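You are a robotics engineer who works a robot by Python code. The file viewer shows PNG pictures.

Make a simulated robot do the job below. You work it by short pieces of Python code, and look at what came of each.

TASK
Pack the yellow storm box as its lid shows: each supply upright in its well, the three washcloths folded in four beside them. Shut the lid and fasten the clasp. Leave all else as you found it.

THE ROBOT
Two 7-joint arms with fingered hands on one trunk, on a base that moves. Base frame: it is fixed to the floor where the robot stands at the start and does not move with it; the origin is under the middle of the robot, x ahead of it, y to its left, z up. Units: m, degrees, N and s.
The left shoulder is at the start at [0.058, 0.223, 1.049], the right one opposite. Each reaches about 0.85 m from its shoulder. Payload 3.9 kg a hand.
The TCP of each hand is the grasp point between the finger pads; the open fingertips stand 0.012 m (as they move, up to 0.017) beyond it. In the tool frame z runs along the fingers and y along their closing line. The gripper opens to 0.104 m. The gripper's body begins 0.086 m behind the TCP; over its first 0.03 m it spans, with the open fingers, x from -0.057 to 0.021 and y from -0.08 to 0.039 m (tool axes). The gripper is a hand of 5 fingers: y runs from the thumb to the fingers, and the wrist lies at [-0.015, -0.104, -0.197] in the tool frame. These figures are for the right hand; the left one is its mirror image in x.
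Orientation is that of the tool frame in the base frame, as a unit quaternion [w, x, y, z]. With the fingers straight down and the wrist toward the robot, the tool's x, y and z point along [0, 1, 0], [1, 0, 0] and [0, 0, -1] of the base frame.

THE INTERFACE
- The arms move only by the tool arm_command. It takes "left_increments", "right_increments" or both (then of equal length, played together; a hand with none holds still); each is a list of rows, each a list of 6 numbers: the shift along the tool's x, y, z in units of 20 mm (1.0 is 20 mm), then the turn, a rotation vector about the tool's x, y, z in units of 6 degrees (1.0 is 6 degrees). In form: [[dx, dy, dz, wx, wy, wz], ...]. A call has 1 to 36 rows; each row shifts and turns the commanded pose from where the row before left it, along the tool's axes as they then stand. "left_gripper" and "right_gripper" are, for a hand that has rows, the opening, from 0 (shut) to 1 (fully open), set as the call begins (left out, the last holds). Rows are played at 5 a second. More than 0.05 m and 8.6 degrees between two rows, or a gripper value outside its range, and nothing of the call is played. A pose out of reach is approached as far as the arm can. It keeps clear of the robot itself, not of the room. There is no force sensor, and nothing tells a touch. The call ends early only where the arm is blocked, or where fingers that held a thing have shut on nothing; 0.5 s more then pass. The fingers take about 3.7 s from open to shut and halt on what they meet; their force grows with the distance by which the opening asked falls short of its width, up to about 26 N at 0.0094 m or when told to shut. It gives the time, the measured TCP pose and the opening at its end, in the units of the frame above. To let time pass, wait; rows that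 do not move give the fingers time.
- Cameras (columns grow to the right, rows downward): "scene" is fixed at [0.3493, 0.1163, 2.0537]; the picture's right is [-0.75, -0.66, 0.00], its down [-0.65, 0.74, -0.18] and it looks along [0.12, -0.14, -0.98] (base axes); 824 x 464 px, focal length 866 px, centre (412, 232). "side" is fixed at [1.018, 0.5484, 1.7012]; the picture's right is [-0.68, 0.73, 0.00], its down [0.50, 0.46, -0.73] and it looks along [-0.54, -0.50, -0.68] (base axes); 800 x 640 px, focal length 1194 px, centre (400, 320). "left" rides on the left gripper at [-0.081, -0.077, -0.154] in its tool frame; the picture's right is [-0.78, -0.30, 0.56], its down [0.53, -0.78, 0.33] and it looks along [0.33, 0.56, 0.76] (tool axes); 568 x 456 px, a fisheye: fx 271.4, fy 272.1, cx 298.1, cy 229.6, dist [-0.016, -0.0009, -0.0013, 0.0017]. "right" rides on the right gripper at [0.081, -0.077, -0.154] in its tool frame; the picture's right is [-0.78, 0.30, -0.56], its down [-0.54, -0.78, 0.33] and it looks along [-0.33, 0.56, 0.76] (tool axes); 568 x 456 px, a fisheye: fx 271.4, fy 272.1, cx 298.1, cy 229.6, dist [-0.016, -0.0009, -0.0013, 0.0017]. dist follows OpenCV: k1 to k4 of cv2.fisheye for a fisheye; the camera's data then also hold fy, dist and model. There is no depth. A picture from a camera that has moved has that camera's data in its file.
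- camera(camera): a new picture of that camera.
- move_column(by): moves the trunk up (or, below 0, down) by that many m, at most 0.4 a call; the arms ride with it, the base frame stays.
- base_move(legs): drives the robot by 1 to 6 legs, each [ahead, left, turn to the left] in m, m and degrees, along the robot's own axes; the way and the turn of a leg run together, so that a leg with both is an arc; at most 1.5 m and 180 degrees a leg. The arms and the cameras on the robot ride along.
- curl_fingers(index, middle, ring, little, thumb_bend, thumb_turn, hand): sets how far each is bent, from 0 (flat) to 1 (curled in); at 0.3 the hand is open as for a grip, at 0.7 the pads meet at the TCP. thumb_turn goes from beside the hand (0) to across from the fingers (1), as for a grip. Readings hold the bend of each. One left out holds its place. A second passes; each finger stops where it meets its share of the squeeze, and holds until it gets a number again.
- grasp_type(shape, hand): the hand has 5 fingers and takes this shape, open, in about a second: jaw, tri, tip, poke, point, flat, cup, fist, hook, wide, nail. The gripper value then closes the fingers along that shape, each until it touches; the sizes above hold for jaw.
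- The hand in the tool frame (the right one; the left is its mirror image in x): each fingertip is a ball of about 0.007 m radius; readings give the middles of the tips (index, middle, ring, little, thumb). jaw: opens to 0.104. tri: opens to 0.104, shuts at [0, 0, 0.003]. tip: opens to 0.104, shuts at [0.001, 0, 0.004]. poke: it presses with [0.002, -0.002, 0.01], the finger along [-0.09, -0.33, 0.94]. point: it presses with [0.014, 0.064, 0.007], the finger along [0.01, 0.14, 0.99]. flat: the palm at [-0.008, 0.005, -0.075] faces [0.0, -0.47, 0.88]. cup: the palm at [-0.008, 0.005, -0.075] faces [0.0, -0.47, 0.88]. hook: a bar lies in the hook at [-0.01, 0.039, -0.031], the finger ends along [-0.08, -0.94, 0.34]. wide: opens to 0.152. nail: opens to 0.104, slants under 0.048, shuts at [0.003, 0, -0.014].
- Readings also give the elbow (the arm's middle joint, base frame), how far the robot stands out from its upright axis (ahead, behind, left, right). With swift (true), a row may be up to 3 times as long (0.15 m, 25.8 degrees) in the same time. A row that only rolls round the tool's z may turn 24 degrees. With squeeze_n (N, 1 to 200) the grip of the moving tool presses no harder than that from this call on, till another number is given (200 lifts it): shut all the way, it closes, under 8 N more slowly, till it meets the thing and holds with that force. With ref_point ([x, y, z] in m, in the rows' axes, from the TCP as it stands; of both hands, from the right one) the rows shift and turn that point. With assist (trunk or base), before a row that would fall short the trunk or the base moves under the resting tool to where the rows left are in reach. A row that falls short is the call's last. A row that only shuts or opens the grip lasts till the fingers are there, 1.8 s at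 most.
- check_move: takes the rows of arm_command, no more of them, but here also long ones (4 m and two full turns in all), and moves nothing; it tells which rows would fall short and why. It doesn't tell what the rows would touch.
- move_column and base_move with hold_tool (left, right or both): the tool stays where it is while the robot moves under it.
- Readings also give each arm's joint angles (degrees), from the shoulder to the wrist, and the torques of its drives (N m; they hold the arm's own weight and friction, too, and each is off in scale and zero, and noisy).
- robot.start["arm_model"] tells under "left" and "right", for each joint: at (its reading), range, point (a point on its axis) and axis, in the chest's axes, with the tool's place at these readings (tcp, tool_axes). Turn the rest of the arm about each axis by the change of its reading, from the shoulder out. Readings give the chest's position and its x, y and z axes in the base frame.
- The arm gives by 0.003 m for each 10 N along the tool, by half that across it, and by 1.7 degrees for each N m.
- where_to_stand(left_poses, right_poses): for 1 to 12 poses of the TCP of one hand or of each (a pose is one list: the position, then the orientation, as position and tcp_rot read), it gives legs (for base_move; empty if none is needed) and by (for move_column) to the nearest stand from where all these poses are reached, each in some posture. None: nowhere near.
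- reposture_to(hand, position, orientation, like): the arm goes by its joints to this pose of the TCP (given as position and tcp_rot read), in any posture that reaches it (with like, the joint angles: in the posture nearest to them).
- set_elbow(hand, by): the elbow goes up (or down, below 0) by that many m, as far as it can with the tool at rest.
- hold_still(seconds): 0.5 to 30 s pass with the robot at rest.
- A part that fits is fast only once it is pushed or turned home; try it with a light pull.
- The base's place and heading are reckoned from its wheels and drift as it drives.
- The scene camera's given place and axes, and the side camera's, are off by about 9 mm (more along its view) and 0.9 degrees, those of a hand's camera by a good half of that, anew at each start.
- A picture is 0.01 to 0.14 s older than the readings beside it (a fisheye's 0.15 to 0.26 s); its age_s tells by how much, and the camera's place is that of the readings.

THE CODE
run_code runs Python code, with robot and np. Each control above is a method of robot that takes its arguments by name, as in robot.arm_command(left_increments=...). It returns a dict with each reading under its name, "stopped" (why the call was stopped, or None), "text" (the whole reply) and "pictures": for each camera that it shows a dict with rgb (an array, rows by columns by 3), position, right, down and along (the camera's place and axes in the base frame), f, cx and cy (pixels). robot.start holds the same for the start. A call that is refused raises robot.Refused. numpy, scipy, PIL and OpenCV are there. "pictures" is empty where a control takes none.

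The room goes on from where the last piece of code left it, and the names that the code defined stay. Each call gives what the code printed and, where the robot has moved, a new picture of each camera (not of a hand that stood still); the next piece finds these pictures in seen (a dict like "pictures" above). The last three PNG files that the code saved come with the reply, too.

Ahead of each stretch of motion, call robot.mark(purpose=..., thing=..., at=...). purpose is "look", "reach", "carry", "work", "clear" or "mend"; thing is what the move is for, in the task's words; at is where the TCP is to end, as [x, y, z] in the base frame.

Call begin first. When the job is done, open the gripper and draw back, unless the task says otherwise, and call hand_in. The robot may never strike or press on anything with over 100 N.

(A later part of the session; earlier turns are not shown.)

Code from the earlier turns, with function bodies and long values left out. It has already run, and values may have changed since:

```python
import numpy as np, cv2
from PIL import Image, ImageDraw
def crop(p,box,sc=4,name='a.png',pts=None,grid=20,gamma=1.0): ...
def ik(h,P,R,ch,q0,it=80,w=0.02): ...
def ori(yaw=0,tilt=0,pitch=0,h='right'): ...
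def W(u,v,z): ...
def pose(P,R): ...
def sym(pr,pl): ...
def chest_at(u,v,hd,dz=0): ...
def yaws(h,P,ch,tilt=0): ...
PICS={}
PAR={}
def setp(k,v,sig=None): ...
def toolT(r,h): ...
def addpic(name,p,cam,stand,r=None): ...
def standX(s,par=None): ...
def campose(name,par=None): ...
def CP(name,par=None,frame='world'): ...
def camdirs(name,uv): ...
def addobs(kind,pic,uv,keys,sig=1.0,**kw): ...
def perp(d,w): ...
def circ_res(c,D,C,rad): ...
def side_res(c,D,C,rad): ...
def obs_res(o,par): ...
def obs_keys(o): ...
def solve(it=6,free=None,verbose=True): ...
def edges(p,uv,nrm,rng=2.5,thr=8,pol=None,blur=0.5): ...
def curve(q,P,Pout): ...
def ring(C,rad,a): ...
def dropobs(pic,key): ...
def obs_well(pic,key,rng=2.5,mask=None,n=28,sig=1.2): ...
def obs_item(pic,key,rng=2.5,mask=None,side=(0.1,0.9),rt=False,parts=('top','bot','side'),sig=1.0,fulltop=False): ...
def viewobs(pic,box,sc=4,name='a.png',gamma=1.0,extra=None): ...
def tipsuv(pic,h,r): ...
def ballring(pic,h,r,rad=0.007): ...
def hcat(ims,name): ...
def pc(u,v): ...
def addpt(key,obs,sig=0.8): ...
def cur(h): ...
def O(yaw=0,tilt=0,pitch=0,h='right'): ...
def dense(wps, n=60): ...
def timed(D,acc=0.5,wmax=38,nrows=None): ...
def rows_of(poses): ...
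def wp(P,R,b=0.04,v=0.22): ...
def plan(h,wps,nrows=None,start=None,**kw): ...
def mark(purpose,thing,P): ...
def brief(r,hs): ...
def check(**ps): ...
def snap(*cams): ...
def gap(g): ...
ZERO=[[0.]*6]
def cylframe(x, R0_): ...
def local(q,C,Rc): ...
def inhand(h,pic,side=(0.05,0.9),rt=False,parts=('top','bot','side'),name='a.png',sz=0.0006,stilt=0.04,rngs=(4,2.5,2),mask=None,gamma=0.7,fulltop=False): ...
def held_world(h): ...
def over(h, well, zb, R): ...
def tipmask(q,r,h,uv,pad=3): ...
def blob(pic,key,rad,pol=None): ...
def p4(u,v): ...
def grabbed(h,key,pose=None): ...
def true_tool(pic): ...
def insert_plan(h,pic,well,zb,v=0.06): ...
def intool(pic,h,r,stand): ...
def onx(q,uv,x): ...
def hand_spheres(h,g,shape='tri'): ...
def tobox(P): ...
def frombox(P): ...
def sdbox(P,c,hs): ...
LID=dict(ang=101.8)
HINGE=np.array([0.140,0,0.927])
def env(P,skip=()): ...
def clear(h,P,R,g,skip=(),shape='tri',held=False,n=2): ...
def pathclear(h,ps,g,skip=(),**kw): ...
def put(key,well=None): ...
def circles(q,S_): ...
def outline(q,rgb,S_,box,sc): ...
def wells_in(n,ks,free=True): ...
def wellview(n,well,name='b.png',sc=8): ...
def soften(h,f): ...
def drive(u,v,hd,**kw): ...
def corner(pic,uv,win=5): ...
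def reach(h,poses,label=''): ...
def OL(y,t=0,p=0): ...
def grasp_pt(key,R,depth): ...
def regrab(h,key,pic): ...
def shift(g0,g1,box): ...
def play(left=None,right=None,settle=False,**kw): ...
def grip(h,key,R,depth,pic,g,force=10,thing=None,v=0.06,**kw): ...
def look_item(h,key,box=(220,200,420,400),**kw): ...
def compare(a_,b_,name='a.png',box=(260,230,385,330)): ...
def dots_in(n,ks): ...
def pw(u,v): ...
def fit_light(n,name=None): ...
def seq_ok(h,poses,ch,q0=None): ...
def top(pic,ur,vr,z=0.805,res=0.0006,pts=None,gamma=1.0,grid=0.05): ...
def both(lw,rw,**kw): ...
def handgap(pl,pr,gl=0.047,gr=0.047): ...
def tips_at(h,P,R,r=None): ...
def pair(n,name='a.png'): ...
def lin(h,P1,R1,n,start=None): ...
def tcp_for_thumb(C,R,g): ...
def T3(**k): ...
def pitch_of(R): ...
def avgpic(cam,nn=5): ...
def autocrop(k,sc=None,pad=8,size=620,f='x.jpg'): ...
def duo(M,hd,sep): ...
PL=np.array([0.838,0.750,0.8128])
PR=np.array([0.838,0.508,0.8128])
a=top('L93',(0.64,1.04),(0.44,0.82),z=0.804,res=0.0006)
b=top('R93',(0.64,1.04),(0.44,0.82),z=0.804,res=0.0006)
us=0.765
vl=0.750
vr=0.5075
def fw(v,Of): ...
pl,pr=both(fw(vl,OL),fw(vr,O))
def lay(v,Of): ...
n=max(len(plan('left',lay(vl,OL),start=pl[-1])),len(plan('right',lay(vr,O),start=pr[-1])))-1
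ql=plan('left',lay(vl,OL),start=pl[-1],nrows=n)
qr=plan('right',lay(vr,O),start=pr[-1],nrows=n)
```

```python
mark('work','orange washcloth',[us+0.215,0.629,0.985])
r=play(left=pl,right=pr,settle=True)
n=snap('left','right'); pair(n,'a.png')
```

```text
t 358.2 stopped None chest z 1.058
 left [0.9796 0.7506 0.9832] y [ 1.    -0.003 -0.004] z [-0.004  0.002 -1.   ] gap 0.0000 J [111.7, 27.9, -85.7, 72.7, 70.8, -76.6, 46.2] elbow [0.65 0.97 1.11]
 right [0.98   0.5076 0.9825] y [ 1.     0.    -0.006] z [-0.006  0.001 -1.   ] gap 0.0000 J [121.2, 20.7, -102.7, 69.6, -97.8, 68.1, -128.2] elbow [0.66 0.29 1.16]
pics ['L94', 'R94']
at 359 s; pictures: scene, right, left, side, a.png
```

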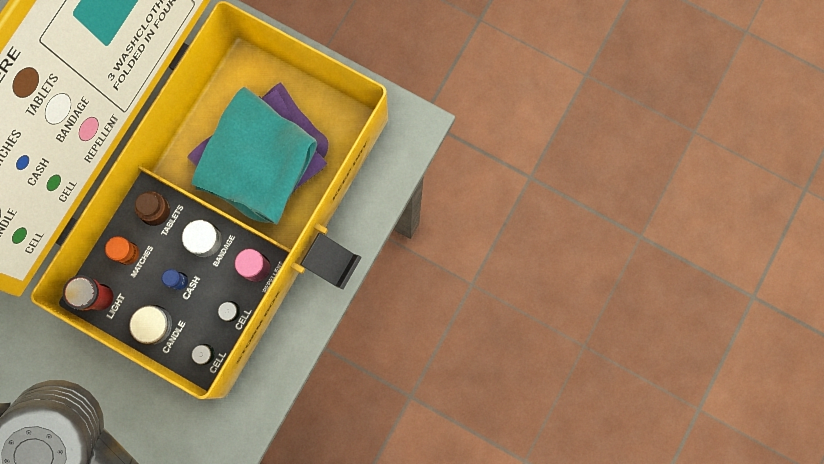

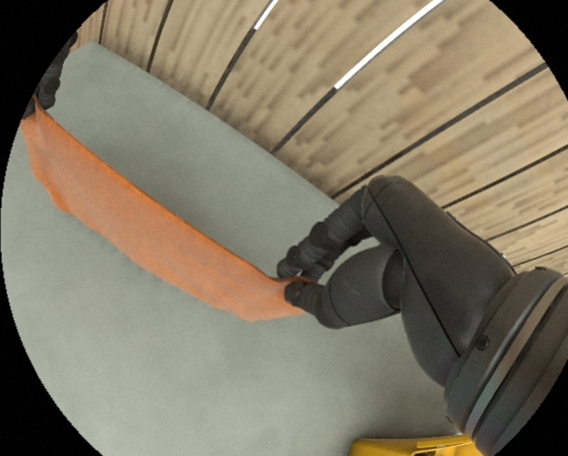

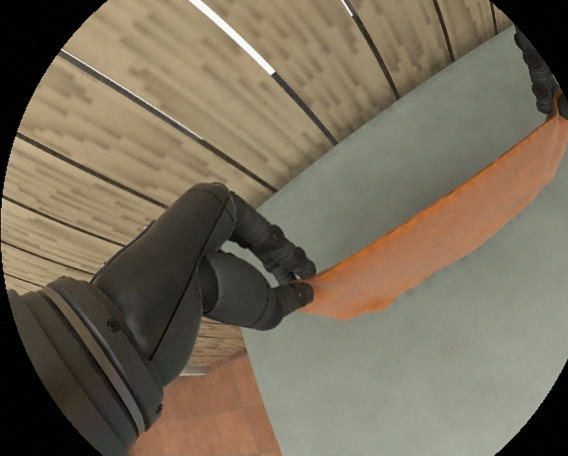

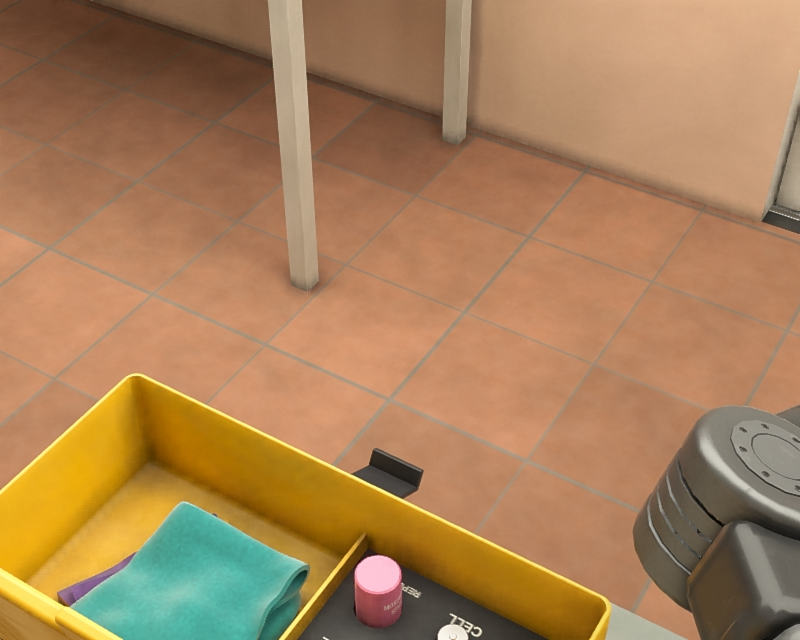

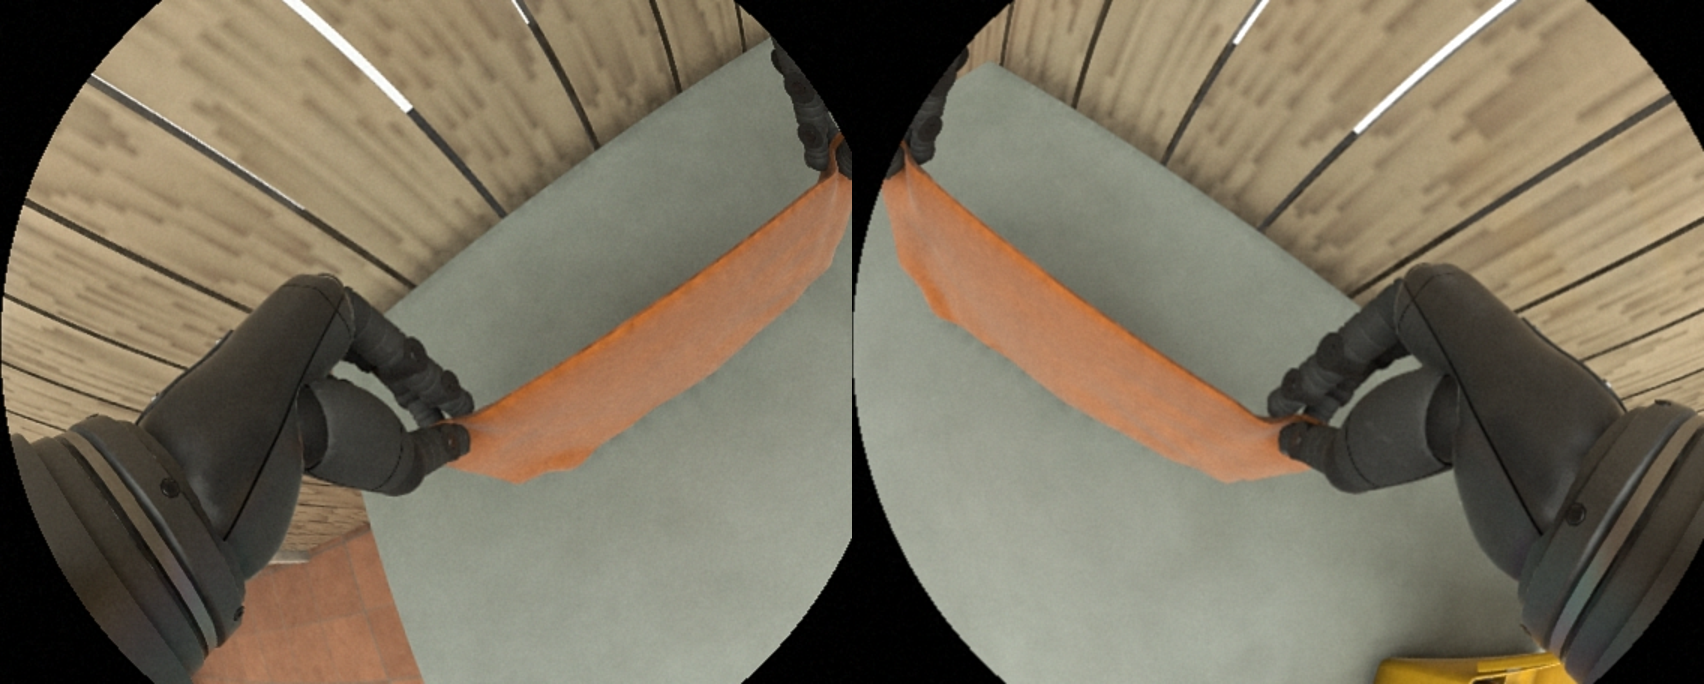

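```python
mark('work','orange washcloth',[us,0.629,0.828])
r=play(left=ql,right=qr,settle=True)
n=snap('left','right'); pair(n,'a.png')
a=top(n[0],(0.70,1.04),(0.44,0.82),z=0.808,res=0.0006)
b=top(n[1],(0.70,1.04),(0.44,0.82),z=0.808,res=0.0006)
hcat([a,b],'b.png')
```

```text
t 362.2 stopped None chest z 1.057
 left [0.7642 0.7503 0.8265] y [0.991 0.004 0.135] z [ 0.135 -0.    -0.991] gap 0.0000 J [96.7, 49.2, -96.3, 134.5, 37.5, -83.9, 90.6] elbow [0.59 1.07 1.03]
 right [0.7647 0.5063 0.8261] y [ 0.991 -0.002  0.136] z [ 0.136  0.004 -0.991] gap 0.0000 J [114.2, 35.8, -114.8, 131.6, -137.9, 78.3, -73.2] elbow [0.63 0.21 1.11]
pics ['L95', 'R95']
at 363 s; pictures: scene, right, left, side, a.png, b.png
```

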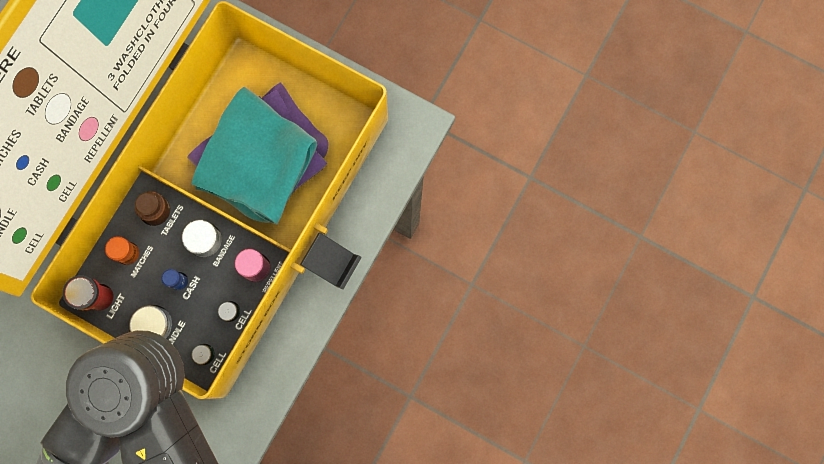

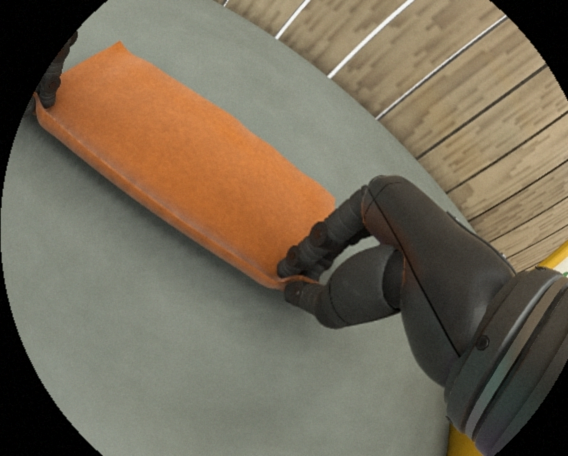

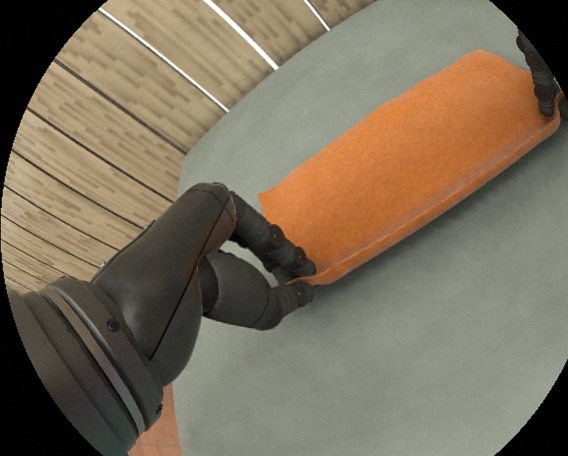

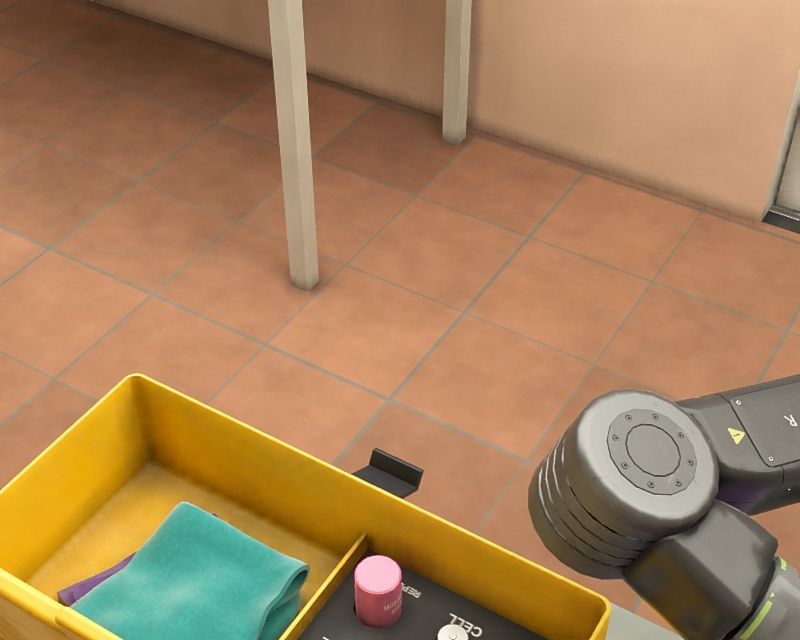

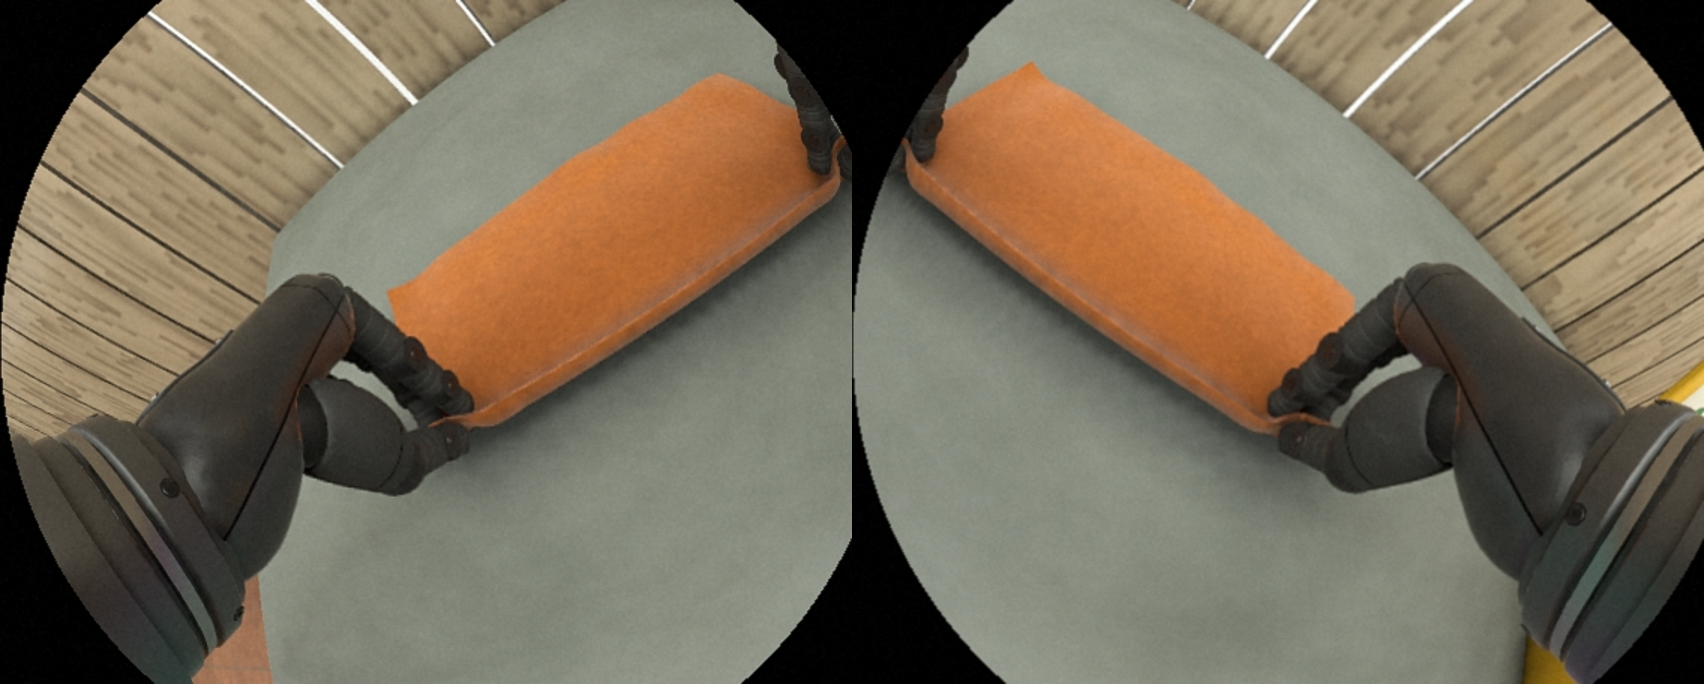

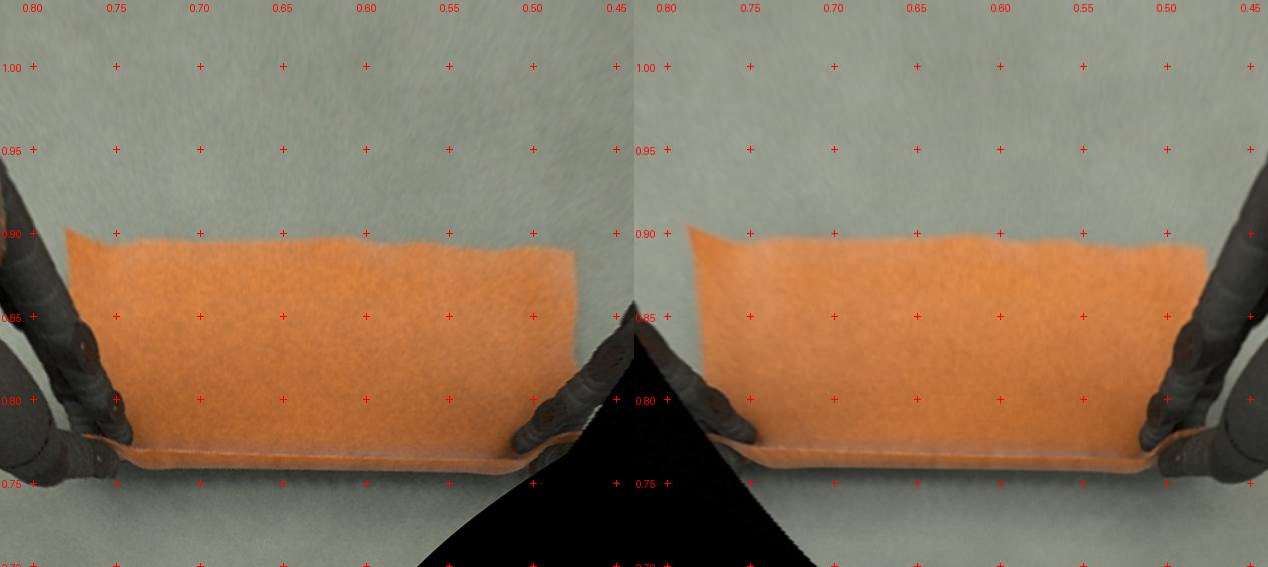

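```python
def rel(h,Of,v):
    P0,R0=cur(h)
    a=lin(h,[P0[0]-0.012,P0[1],P0[2]+0.001],R0,4)
    b=plan(h,[wp([P0[0]-0.010,P0[1],0.885],Of(0,0,4),0,0.12)],start=a[-1],nrows=4)
    return a+b[1:]
pl=rel('left',OL,vl); pr=rel('right',O,vr)
t=check(left=pl,right=pr)
mark('clear','orange washcloth',[us-0.01,0.629,0.885])
r=play(left=pl,right=pr,left_gripper=gap(0.045),right_gripper=gap(0.052),settle=True)
n=snap('left','right'); pair(n,'a.png')
a=top(n[0],(0.68,0.98),(0.44,0.82),z=0.808,res=0.0006)
b=top(n[1],(0.68,0.98),(0.44,0.82),z=0.808,res=0.0006)
hcat([a,b],'b.png')
```

```text
check: every row is in reach
left fingertips at the last pose, as now bent (base frame): [[0.602, 0.882, 0.88], [0.598, 0.9, 0.882], [0.583, 0.913, 0.95], [0.578, 0.924, 0.954], [0.585, 0.888, 0.881]]
right fingertips at the last pose, as now bent (base frame): [[0.643, 0.66, 0.88], [0.651, 0.642, 0.881], [0.64, 0.624, 0.95], [0.64, 0.612, 0.955], [0.635, 0.646, 0.881]]
t 364.7 stopped None chest z 1.056
 left [0.7542 0.7507 0.8845] y [ 0.998 -0.004  0.069] z [ 0.069 -0.003 -0.998] gap 0.0456 J [105.8, 49.8, -90.8, 134.6, 54.4, -86.5, 86.1] elbow [0.59 1.07 1.07]
 right [0.7545 0.5066 0.8839] y [0.997 0.001 0.073] z [ 0.073 -0.007 -0.997] gap 0.0524 J [122.9, 37.1, -109.2, 131.7, -121.5, 78.6, -80.1] elbow [0.62 0.21 1.15]
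pics ['L96', 'R96']
at 365 s; pictures: scene, right, left, side, a.png, b.png
```

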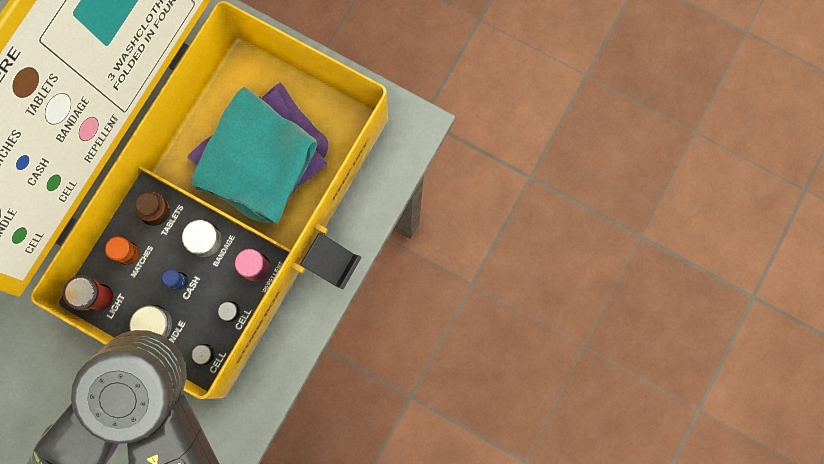

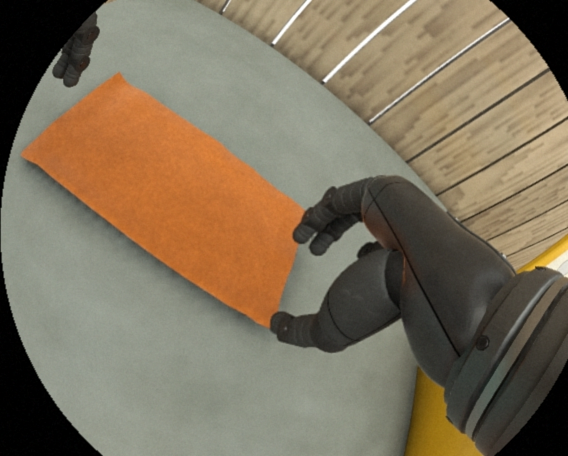

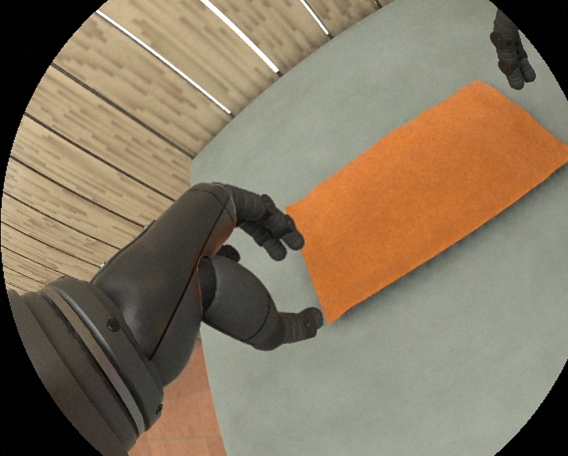

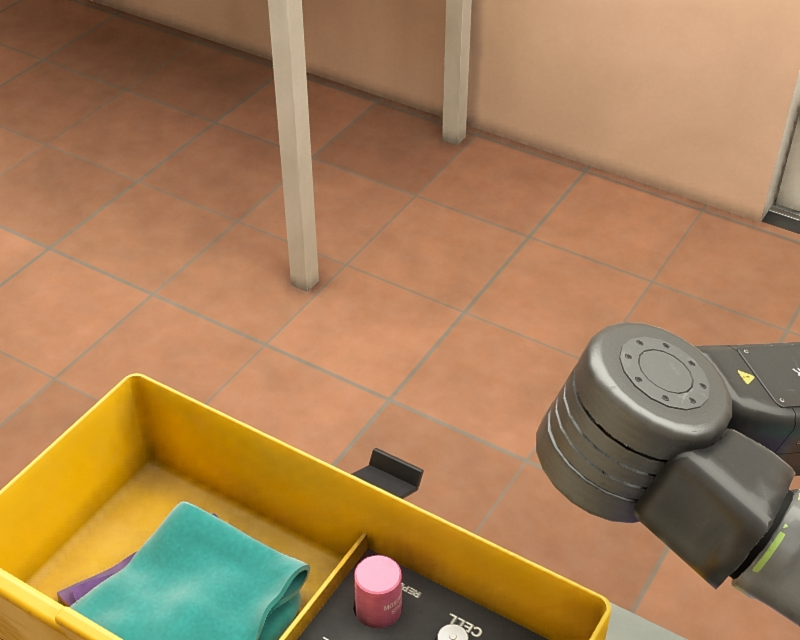

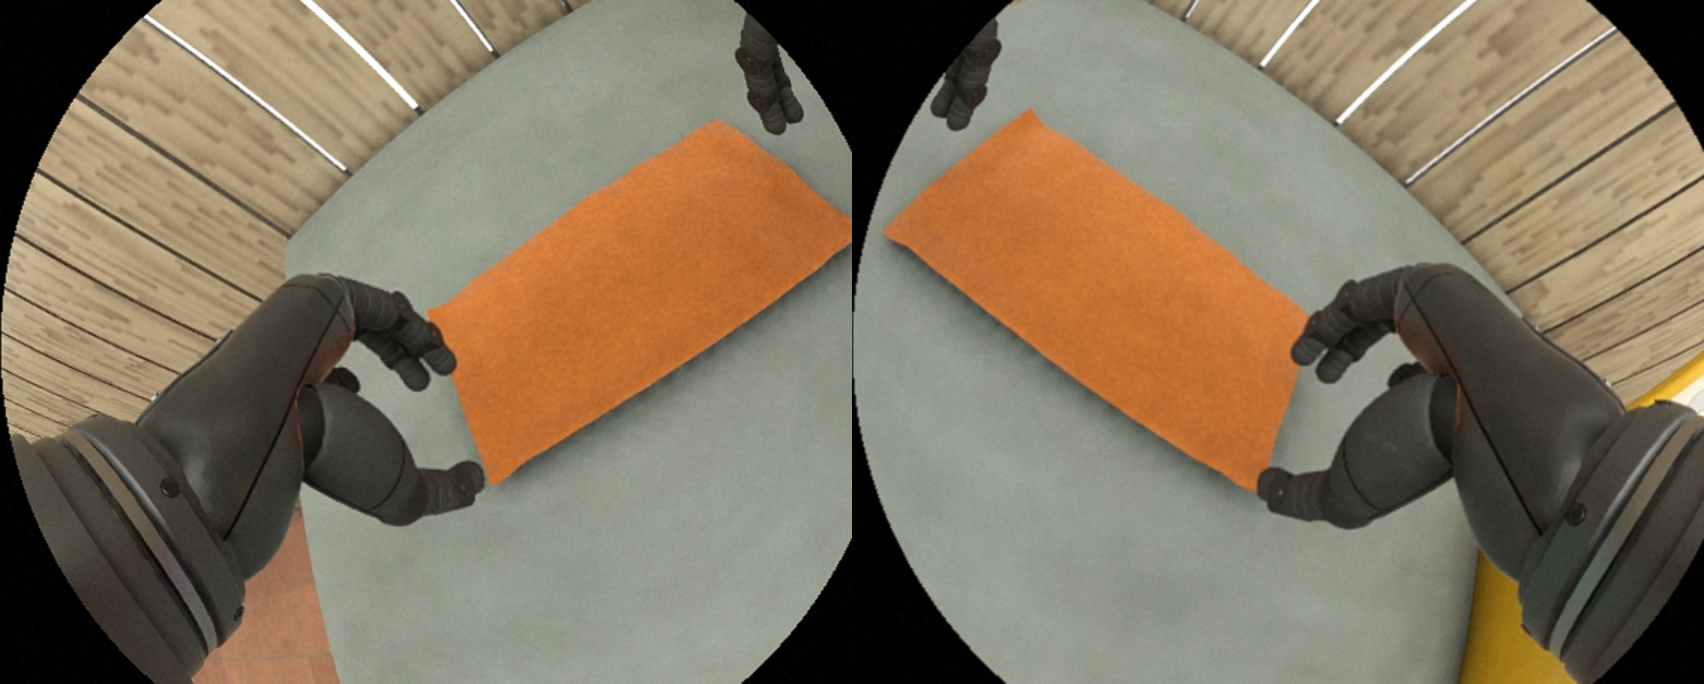

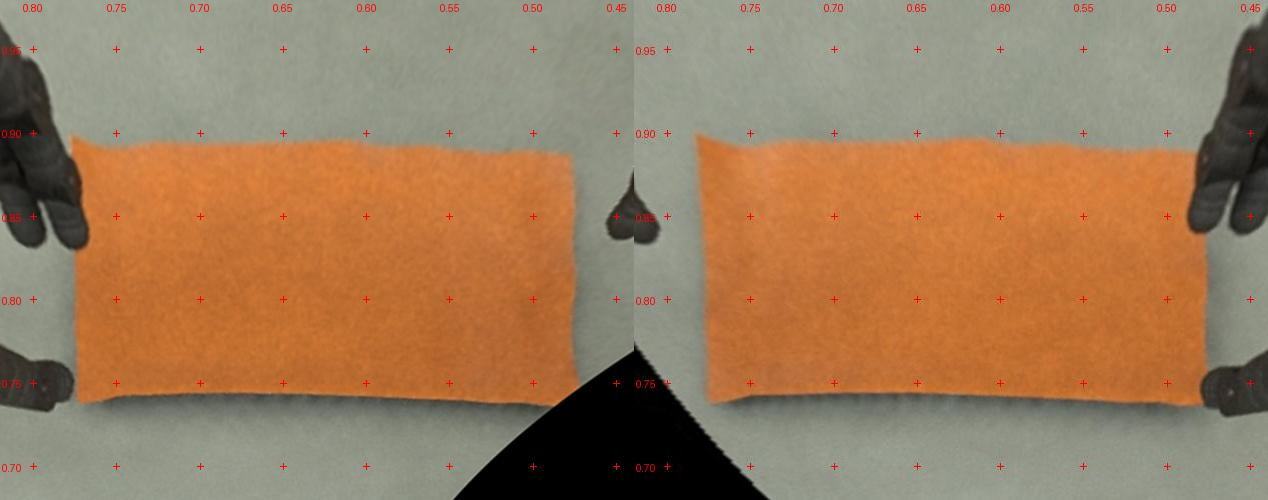

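```python
ims=[Image.fromarray(PICS[k]['p']['rgb']).resize((852,684)) for k in ['L29','L30']]
hcat(ims,'a.png')
ims=[Image.fromarray(PICS[k]['p']['rgb']).resize((852,684)) for k in ['R13','R15']]
hcat(ims,'b.png')
ims=[Image.fromarray(PICS[k]['p']['rgb']).resize((852,684)) for k in ['R43','R63']]
hcat(ims,'c.png')
print({k:np.round(v,4) for k,v in PAR.items() if not k.startswith('dot')})
print(LID,HINGE)
```

```text
77]), 'foamBL': array([0.8462, 0.2052, 0.8398]), 'purFR': array([0.8207, 0.264 , 0.8056]), 'tabFR': array([ 0.5074, -0.3194,  0.8042]), 'purNR': array([0.5207, 0.2651, 0.8057]), 'purNL': array([0.5169, 0.5684, 0.8052]), 'tealNR': array([0.5129, 0.6008, 0.8045]), 'tealNL': array([0.5104, 0.9004, 0.8059]), 'tealFR': array([0.8154, 0.5972, 0.806 ]), 'purFL': array([0.8184, 0.5647, 0.807 ]), 'tabBL': array([1.2314, 0.9773, 0.8086]), 'rimFR': array([ 0.5933, -0.2678,  0.9251]), 'rimBR': array([ 0.8544, -0.2645,  0.9251]), 'rimBL': array([0.8464, 0.2089, 0.9259]), 'rimFL': array([0.5851, 0.2036, 0.9264]), 'w_light': array([0.8014, 0.1692, 0.0183]), 'w_matches': array([0.8026, 0.0986, 0.0163]), 'w_tablets': array([0.8039, 0.0278, 0.0222]), 'w_candle': array([0.7177, 0.1649, 0.0272]), 'w_cash': array([0.7188, 0.0952, 0.0124]), 'w_bandage': array([0.7199, 0.0285, 0.0246]), 'w_cellL': array([0.6339, 0.1635, 0.0144]), 'w_cellM': array([0.635 , 0.0957, 0.0144]), 'w_repel': array([0.6362, 0.0249, 0.0202]), 'i_bandage': array([0.9201, 0.3163, 0.0592, 0.0233, 0.023 ]), 'i_repel': array([0.9233, 0.3978, 0.0813, 0.0188, 0.0185]), 'i_tablets': array([0.8825, 0.5291, 0.0721, 0.0209, 0.0161]), 'i_candle': array([0.9759, 0.5774, 0.0572, 0.0259, 0.0235]), 'i_light': array([1.1539, 0.5919, 0.1078, 0.0162, 0.0221]), 'i_cell': array([1.1485, 0.7805, 0.047 , 0.0128, 0.013 ]), 'i_matches':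 array([0.9415, 0.2159, 0.0753, 0.0146, 0.0156]), 'i_cash': array([0.9312, 0.9305, 0.0774, 0.0104, 0.0119]), 'pic_R2': array([ 0.0002, -0.0001,  0.0006,  0.    , -0.0005,  0.0002]), 'pic_R3': array([0., 0., 0., 0., 0., 0.]), 'pic_R4': array([-0.0003,  0.0001, -0.0007,  0.0006,  0.001 , -0.0006]), 'pic_R5': array([0., 0., 0., 0., 0., 0.]), 'pic_R6': array([-0.0004, -0.0004,  0.0007, -0.0002, -0.001 ,  0.0002]), 'i_cell2': array([0.9968, 0.9271, 0.0474, 0.0128, 0.0127]), 'pic_R7': array([0., 0., 0., 0., 0., 0.]), 'pic_R8': array([-0.0001, -0.0003,  0.0001, -0.0006,  0.0003, -0.0002]), 'pic_R9': array([-0.0001,  0.0005, -0.    ,  0.0007, -0.0001, -0.0005]), 'pic_R10': array([0., 0., 0., 0., 0., 0.]), 'pic_R11': array([ 0.0001, -0.0004, -0.    , -0.0007, -0.0001, -0.0002]), 'pic_R12': array([0., 0., 0., 0., 0., 0.]), 'pic_R13': array([-0.0002, -0.0005, -0.0001, -0.0006,  0.0004,  0.0001]), 'pic_R14': array([0., 0., 0., 0., 0., 0.]), 'stand_2': array([-0.0035, -0.002 , -0.0043]), 'pic_L15': array([ 0.0008, -0.0006, -0.0008, -0.0017, -0.0006, -0.0025]), 'pic_R15': array([ 0.0007, -0.0002,  0.    , -0.0004, -0.0013, -0.    ]), 'pic_L16': array([ 0.0001, -0.0004, -0.    , -0.0005, -0.0001, -0.0004]), 'pic_L17': array([0., 0., 0., 0., 0., 0.]), 'pic_L18': array([0., 0., 0., 0., 0., 0.]), 'pic_L20': array([0., 0., 0., 0., 0., 0.]), 'pic_L21': array([ 0.0004,  0.0003,  0.0004,  0.0007, -0.0007, -0.0002]), 'pic_L22': array([0., 0., 0., 0., 0., 0.]), 'pic_L23': array([-0.0005,  0.    , -0.0002,  0.0002,  0.0007, -0.0002]), 'pic_L24': array([0., 0., 0., 0., 0., 0.]), 'pic_L25': array([ 0.0002, -0.0005,  0.0003, -0.0008, -0.0004,  0.0003]), 'pic_L26': array([0., 0., 0., 0., 0., 0.]), 'pic_L27': array([ 0.0003,  0.0005,  0.0004,  0.0004, -0.0004,  0.0007]), 'pic_L28': array([0., 0., 0.,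 0., 0., 0.]), 'pic_L29': array([-0.0011, -0.0003, -0.    , -0.0003,  0.0009, -0.0005]), 'pic_L30': array([0., 0., 0., 0., 0., 0.]), 'pic_L31': array([ 0.    , -0.    ,  0.0001,  0.    , -0.    , -0.    ]), 'pic_L32': array([0., 0., 0., 0., 0., 0.]), 'pic_L33': array([-0.0002, -0.0004,  0.0001, -0.0002,  0.    , -0.0006]), 'pic_L34': array([0., 0., 0., 0., 0., 0.]), 'pic_L35': array([-0.0002,  0.0001, -0.0001,  0.0003,  0.0004, -0.0001]), 'pic_L36': array([0., 0., 0., 0., 0., 0.]), 'pic_L37': array([-0.0002,  0.0005, -0.0001,  0.0007,  0.0003,  0.0001]), 'pic_L38': array([0., 0., 0., 0., 0., 0.]), 'pic_L39': array([-0.0001,  0.0005,  0.0001,  0.0007,  0.0001,  0.0004]), 'pic_L40': array([0., 0., 0., 0., 0., 0.]), 'pic_L41': array([-0.0003,  0.0005,  0.0002,  0.0004,  0.0001,  0.0007]), 'pic_L42': array([0., 0., 0., 0., 0., 0.]), 'stand_3': array([ 0.0024, -0.0012, -0.0032]), 'pic_L43': array([ 0.    , -0.0002, -0.0001, -0.0005, -0.0001, -0.0003]), 'pic_R43': array([-0.    ,  0.0002, -0.    ,  0.0002,  0.0001,  0.0003]), 'pic_L44': array([0., 0., 0., 0., 0., 0.]), 'pic_R44': array([0., 0., 0., 0., 0., 0.]), 'pic_L45': array([0., 0., 0., 0., 0., 0.]), 'pic_R45': array([0., 0., 0., 0., 0., 0.]), 'pic_L47': array([0., 0., 0., 0., 0., 0.]), 'pic_R47': array([0., 0., 0., 0., 0., 0.]), 'pic_L48': array([0., 0., 0., 0., 0., 0.]), 'pic_R48': array([0., 0., 0., 0., 0., 0.]), 'pic_L50': array([0., 0., 0., 0., 0., 0.]), 'pic_R50': array([0., 0., 0., 0., 0., 0.]), 'pic_L51': array([0., 0., 0., 0., 0., 0.]), 'pic_R51': array([0., 0., 0., 0., 0., 0.]), 'pic_L52': array([0., 0., 0., 0., 0., 0.]), 'pic_R52': array([0., 0., 0., 0., 0., 0.]), 'pic_L53': array([0., 0., 0., 0., 0., 0.]), 'pic_R53': array([0., 0., 0., 0., 0., 0.]), 'pic_L54': array([0., 0., 0., 0., 0., 0.]), 'pic_R54': array([0.,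 0., 0., 0., 0., 0.]), 'pic_L55': array([0., 0., 0., 0., 0., 0.]), 'pic_R55': array([0., 0., 0., 0., 0., 0.]), 'pic_L56': array([0., 0., 0., 0., 0., 0.]), 'pic_R56': array([0., 0., 0., 0., 0., 0.]), 'pic_L57': array([0., 0., 0., 0., 0., 0.]), 'pic_R57': array([0., 0., 0., 0., 0., 0.]), 'pic_L58': array([0., 0., 0., 0., 0., 0.]), 'pic_R58': array([0., 0., 0., 0., 0., 0.]), 'pic_L59': array([0., 0., 0., 0., 0., 0.]), 'pic_R59': array([0., 0., 0., 0., 0., 0.]), 'pic_L60': array([0., 0., 0., 0., 0., 0.]), 'pic_R60': array([0., 0., 0., 0., 0., 0.]), 'pic_L61': array([0., 0., 0., 0., 0., 0.]), 'pic_R61': array([0., 0., 0., 0., 0., 0.]), 'pic_L62': array([0., 0., 0., 0., 0., 0.]), 'pic_R62': array([0., 0., 0., 0., 0., 0.]), 'pic_L63': array([0., 0., 0., 0., 0., 0.]), 'pic_R63': array([0., 0., 0., 0., 0., 0.]), 'pic_R64': array([0., 0., 0., 0., 0., 0.]), 'pic_R65': array([0., 0., 0., 0., 0., 0.]), 'pic_R66': array([0., 0., 0., 0., 0., 0.]), 'pic_R67': array([0., 0., 0., 0., 0., 0.]), 'pic_R68': array([0., 0., 0., 0., 0., 0.]), 'pic_R69': array([0., 0., 0., 0., 0., 0.]), 'pic_R70': array([0., 0., 0., 0., 0., 0.]), 'pic_R71': array([0., 0., 0., 0., 0., 0.]), 'pic_R72': array([0., 0., 0., 0., 0., 0.]), 'pic_R73': array([0., 0., 0., 0., 0., 0.]), 'pic_R74': array([0., 0., 0., 0., 0., 0.]), 'pic_L75': array([0., 0., 0., 0., 0., 0.]), 'pic_R75': array([0., 0., 0., 0., 0., 0.]), 'pic_L76': array([0., 0., 0., 0., 0., 0.]), 'pic_R76': array([0., 0., 0., 0., 0., 0.]), 'pic_L77': array([0., 0., 0., 0., 0., 0.]), 'pic_R77': array([0., 0., 0., 0., 0., 0.]), 'pic_L78': array([0., 0., 0., 0., 0., 0.]), 'pic_R78': array([0., 0., 0., 0., 0., 0.]), 'pic_R79': array([0., 0., 0., 0., 0., 0.]), 'pic_R80': array([0., 0., 0., 0., 0., 0.]), 'pic_R81': array([0., 0., 0., 0., 0., 0.]), 'pic_R82': array([0.,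 0., 0., 0., 0., 0.]), 'pic_R83': array([0., 0., 0., 0., 0., 0.]), 'pic_R84': array([0., 0., 0., 0., 0., 0.]), 'pic_L85': array([0., 0., 0., 0., 0., 0.]), 'stand_4': array([-0.0016, -0.0092, -0.0032]), 'pic_L86': array([0., 0., 0., 0., 0., 0.]), 'pic_R86': array([0., 0., 0., 0., 0., 0.]), 'pic_L87': array([0., 0., 0., 0., 0., 0.]), 'pic_R87': array([0., 0., 0., 0., 0., 0.]), 'pic_L88': array([0., 0., 0., 0., 0., 0.]), 'pic_R88': array([0., 0., 0., 0., 0., 0.]), 'pic_L89': array([0., 0., 0., 0., 0., 0.]), 'pic_R89': array([0., 0., 0., 0., 0., 0.]), 'pic_L90': array([0., 0., 0., 0., 0., 0.]), 'pic_R90': array([0., 0., 0., 0., 0., 0.]), 'pic_L91': array([0., 0., 0., 0., 0., 0.]), 'pic_R91': array([0., 0., 0., 0., 0., 0.]), 'pic_L92': array([0., 0., 0., 0., 0., 0.]), 'pic_R92': array([0., 0., 0., 0., 0., 0.]), 'pic_L93': array([0., 0., 0., 0., 0., 0.]), 'pic_R93': array([0., 0., 0., 0., 0., 0.]), 'pic_L94': array([0., 0., 0., 0., 0., 0.]), 'pic_R94': array([0., 0., 0., 0., 0., 0.]), 'pic_L95': array([0., 0., 0., 0., 0., 0.]), 'pic_R95': array([0., 0., 0., 0., 0., 0.]), 'pic_L96': array([0., 0., 0., 0., 0., 0.]), 'pic_R96': array([0., 0., 0., 0., 0., 0.])}
{'ang': 101.8} [0.14  0.    0.927]
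at 365 s; pictures: a.png, b.png, c.png
```

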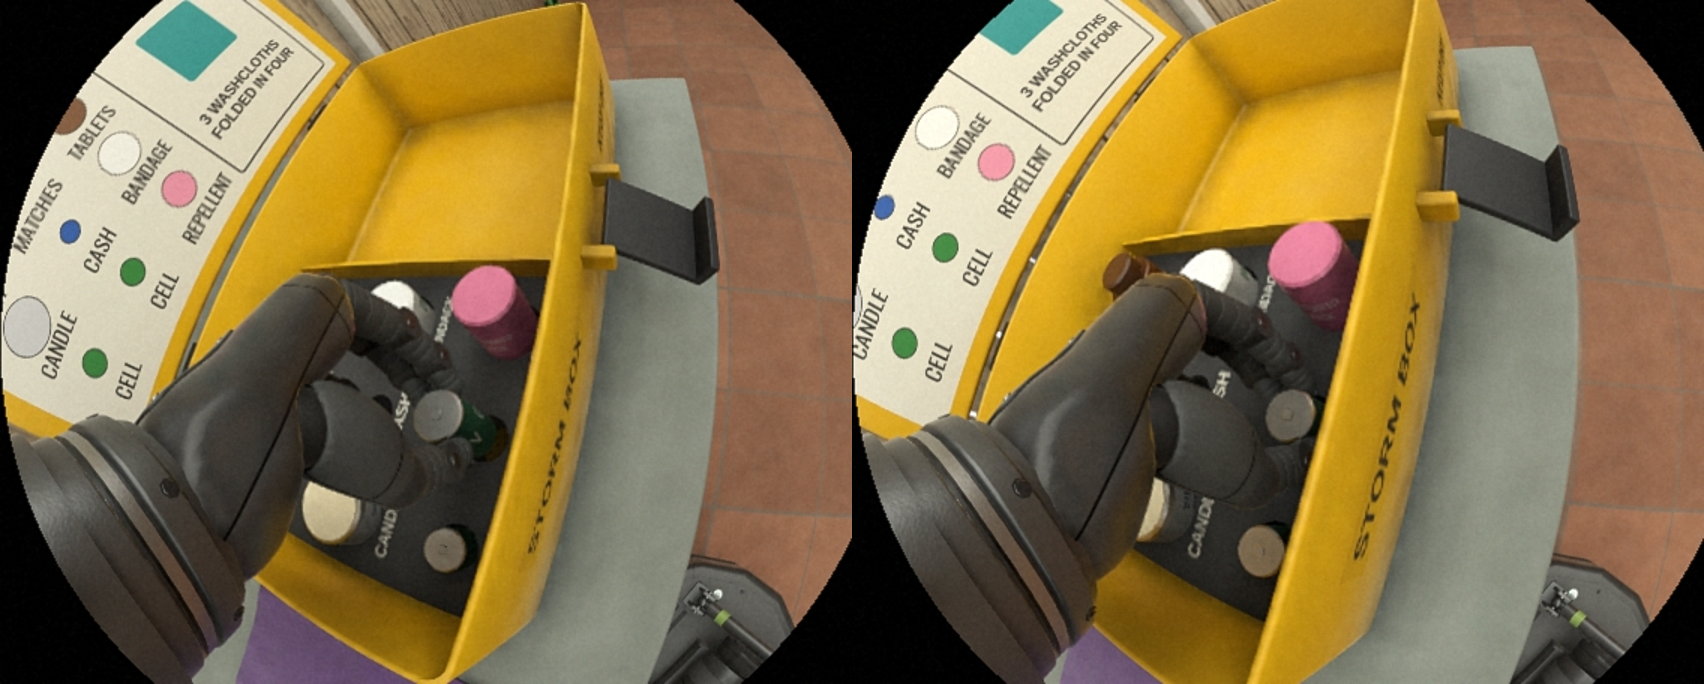

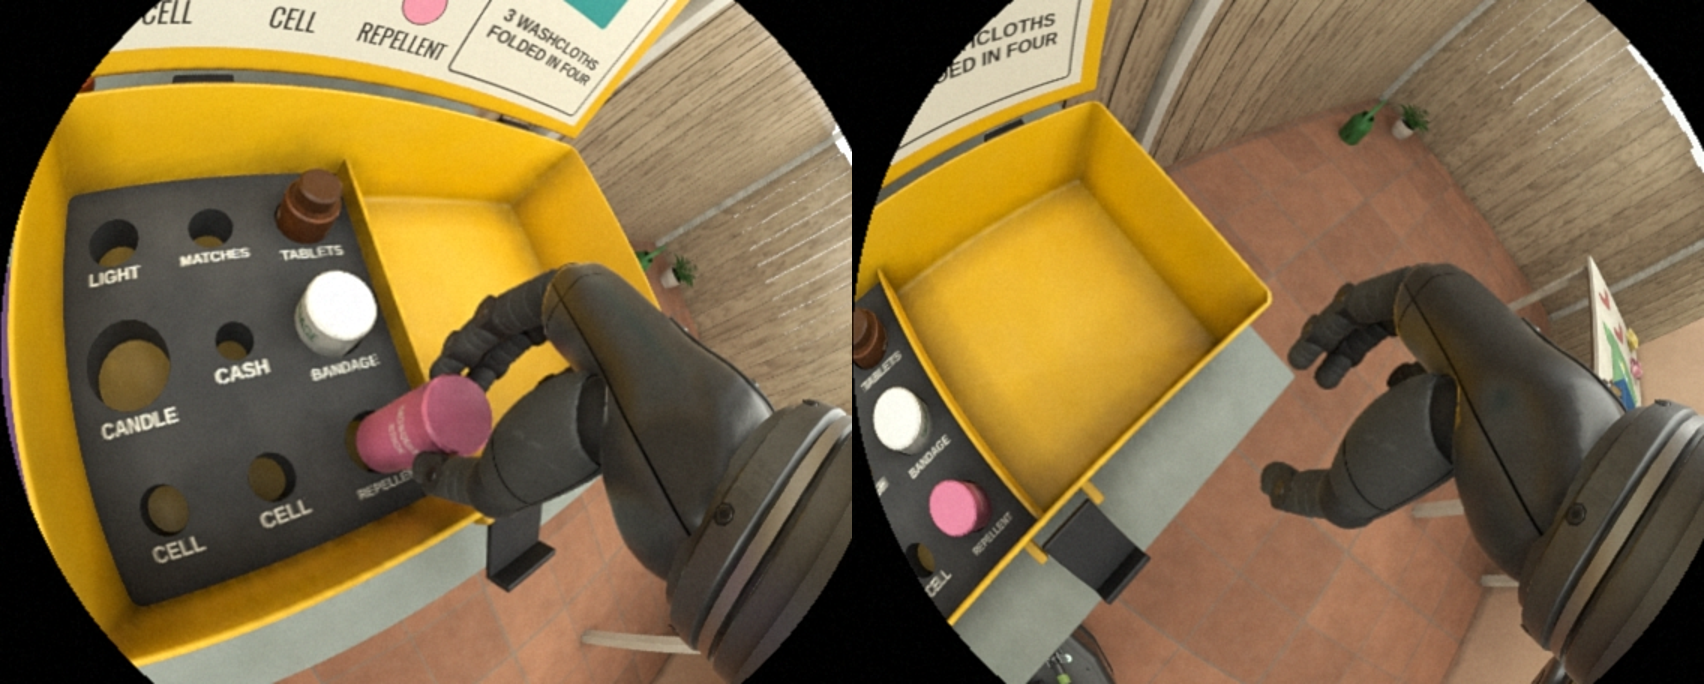

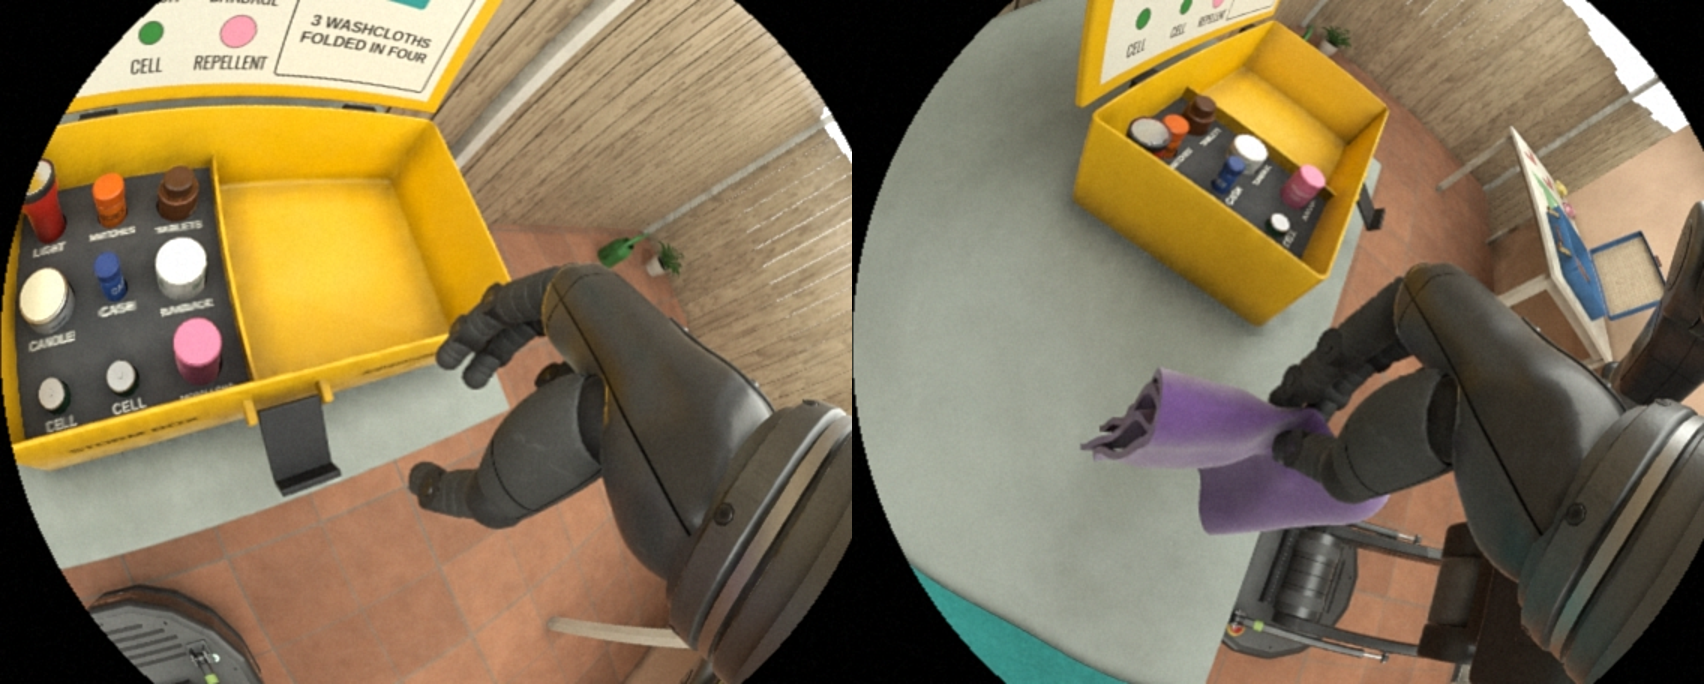

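```python
def cr(n,box,sc=6,gamma=0.7,pts=None):
    crop(PICS[n]['p'],box,sc,'/tmp/c_.jpg',pts=pts,grid=10,gamma=gamma); return Image.open('/tmp/c_.jpg').copy()
hcat([cr('L30',(365,60,495,175),6),cr('L29',(375,95,495,205),6)],'a.png')
hcat([cr('R15',(105,305,215,415),7),cr('R43',(150,240,245,340),7)],'b.png')
print([k for k in PICS if k.startswith('s')])
hcat([cr('sc84',(280,210,375,300),8),cr('sd84',(340,435,440,510),8)],'c.png')
```

```text
['sc0', 'sd0', 'sc1', 'sd1', 'sc4', 'sd4', 'sc15', 'sd15', 'sc19', 'sc43', 'sc46', 'sc49', 'sc50', 'sc52', 'sc59', 'sc61', 'sc62', 'sc63', 'sd63', 'sc64', 'sd64', 'sc65', 'sd65', 'sc66', 'sd66', 'sc67', 'sd67', 'sc68', 'sd68', 'sd69', 'sd70', 'sc70', 'sc71', 'sd71', 'sc72', 'sd72', 'sd73', 'sc73', 'sd74', 'sc74', 'sc75', 'sd75', 'sc78', 'sc79', 'sc80', 'sd80', 'sc81', 'sd81', 'sc82', 'sd82', 'sd83', 'sc83', 'sd84', 'sc84', 'sc85', 'sd85']
at 365 s; pictures: a.png, b.png, c.png
```

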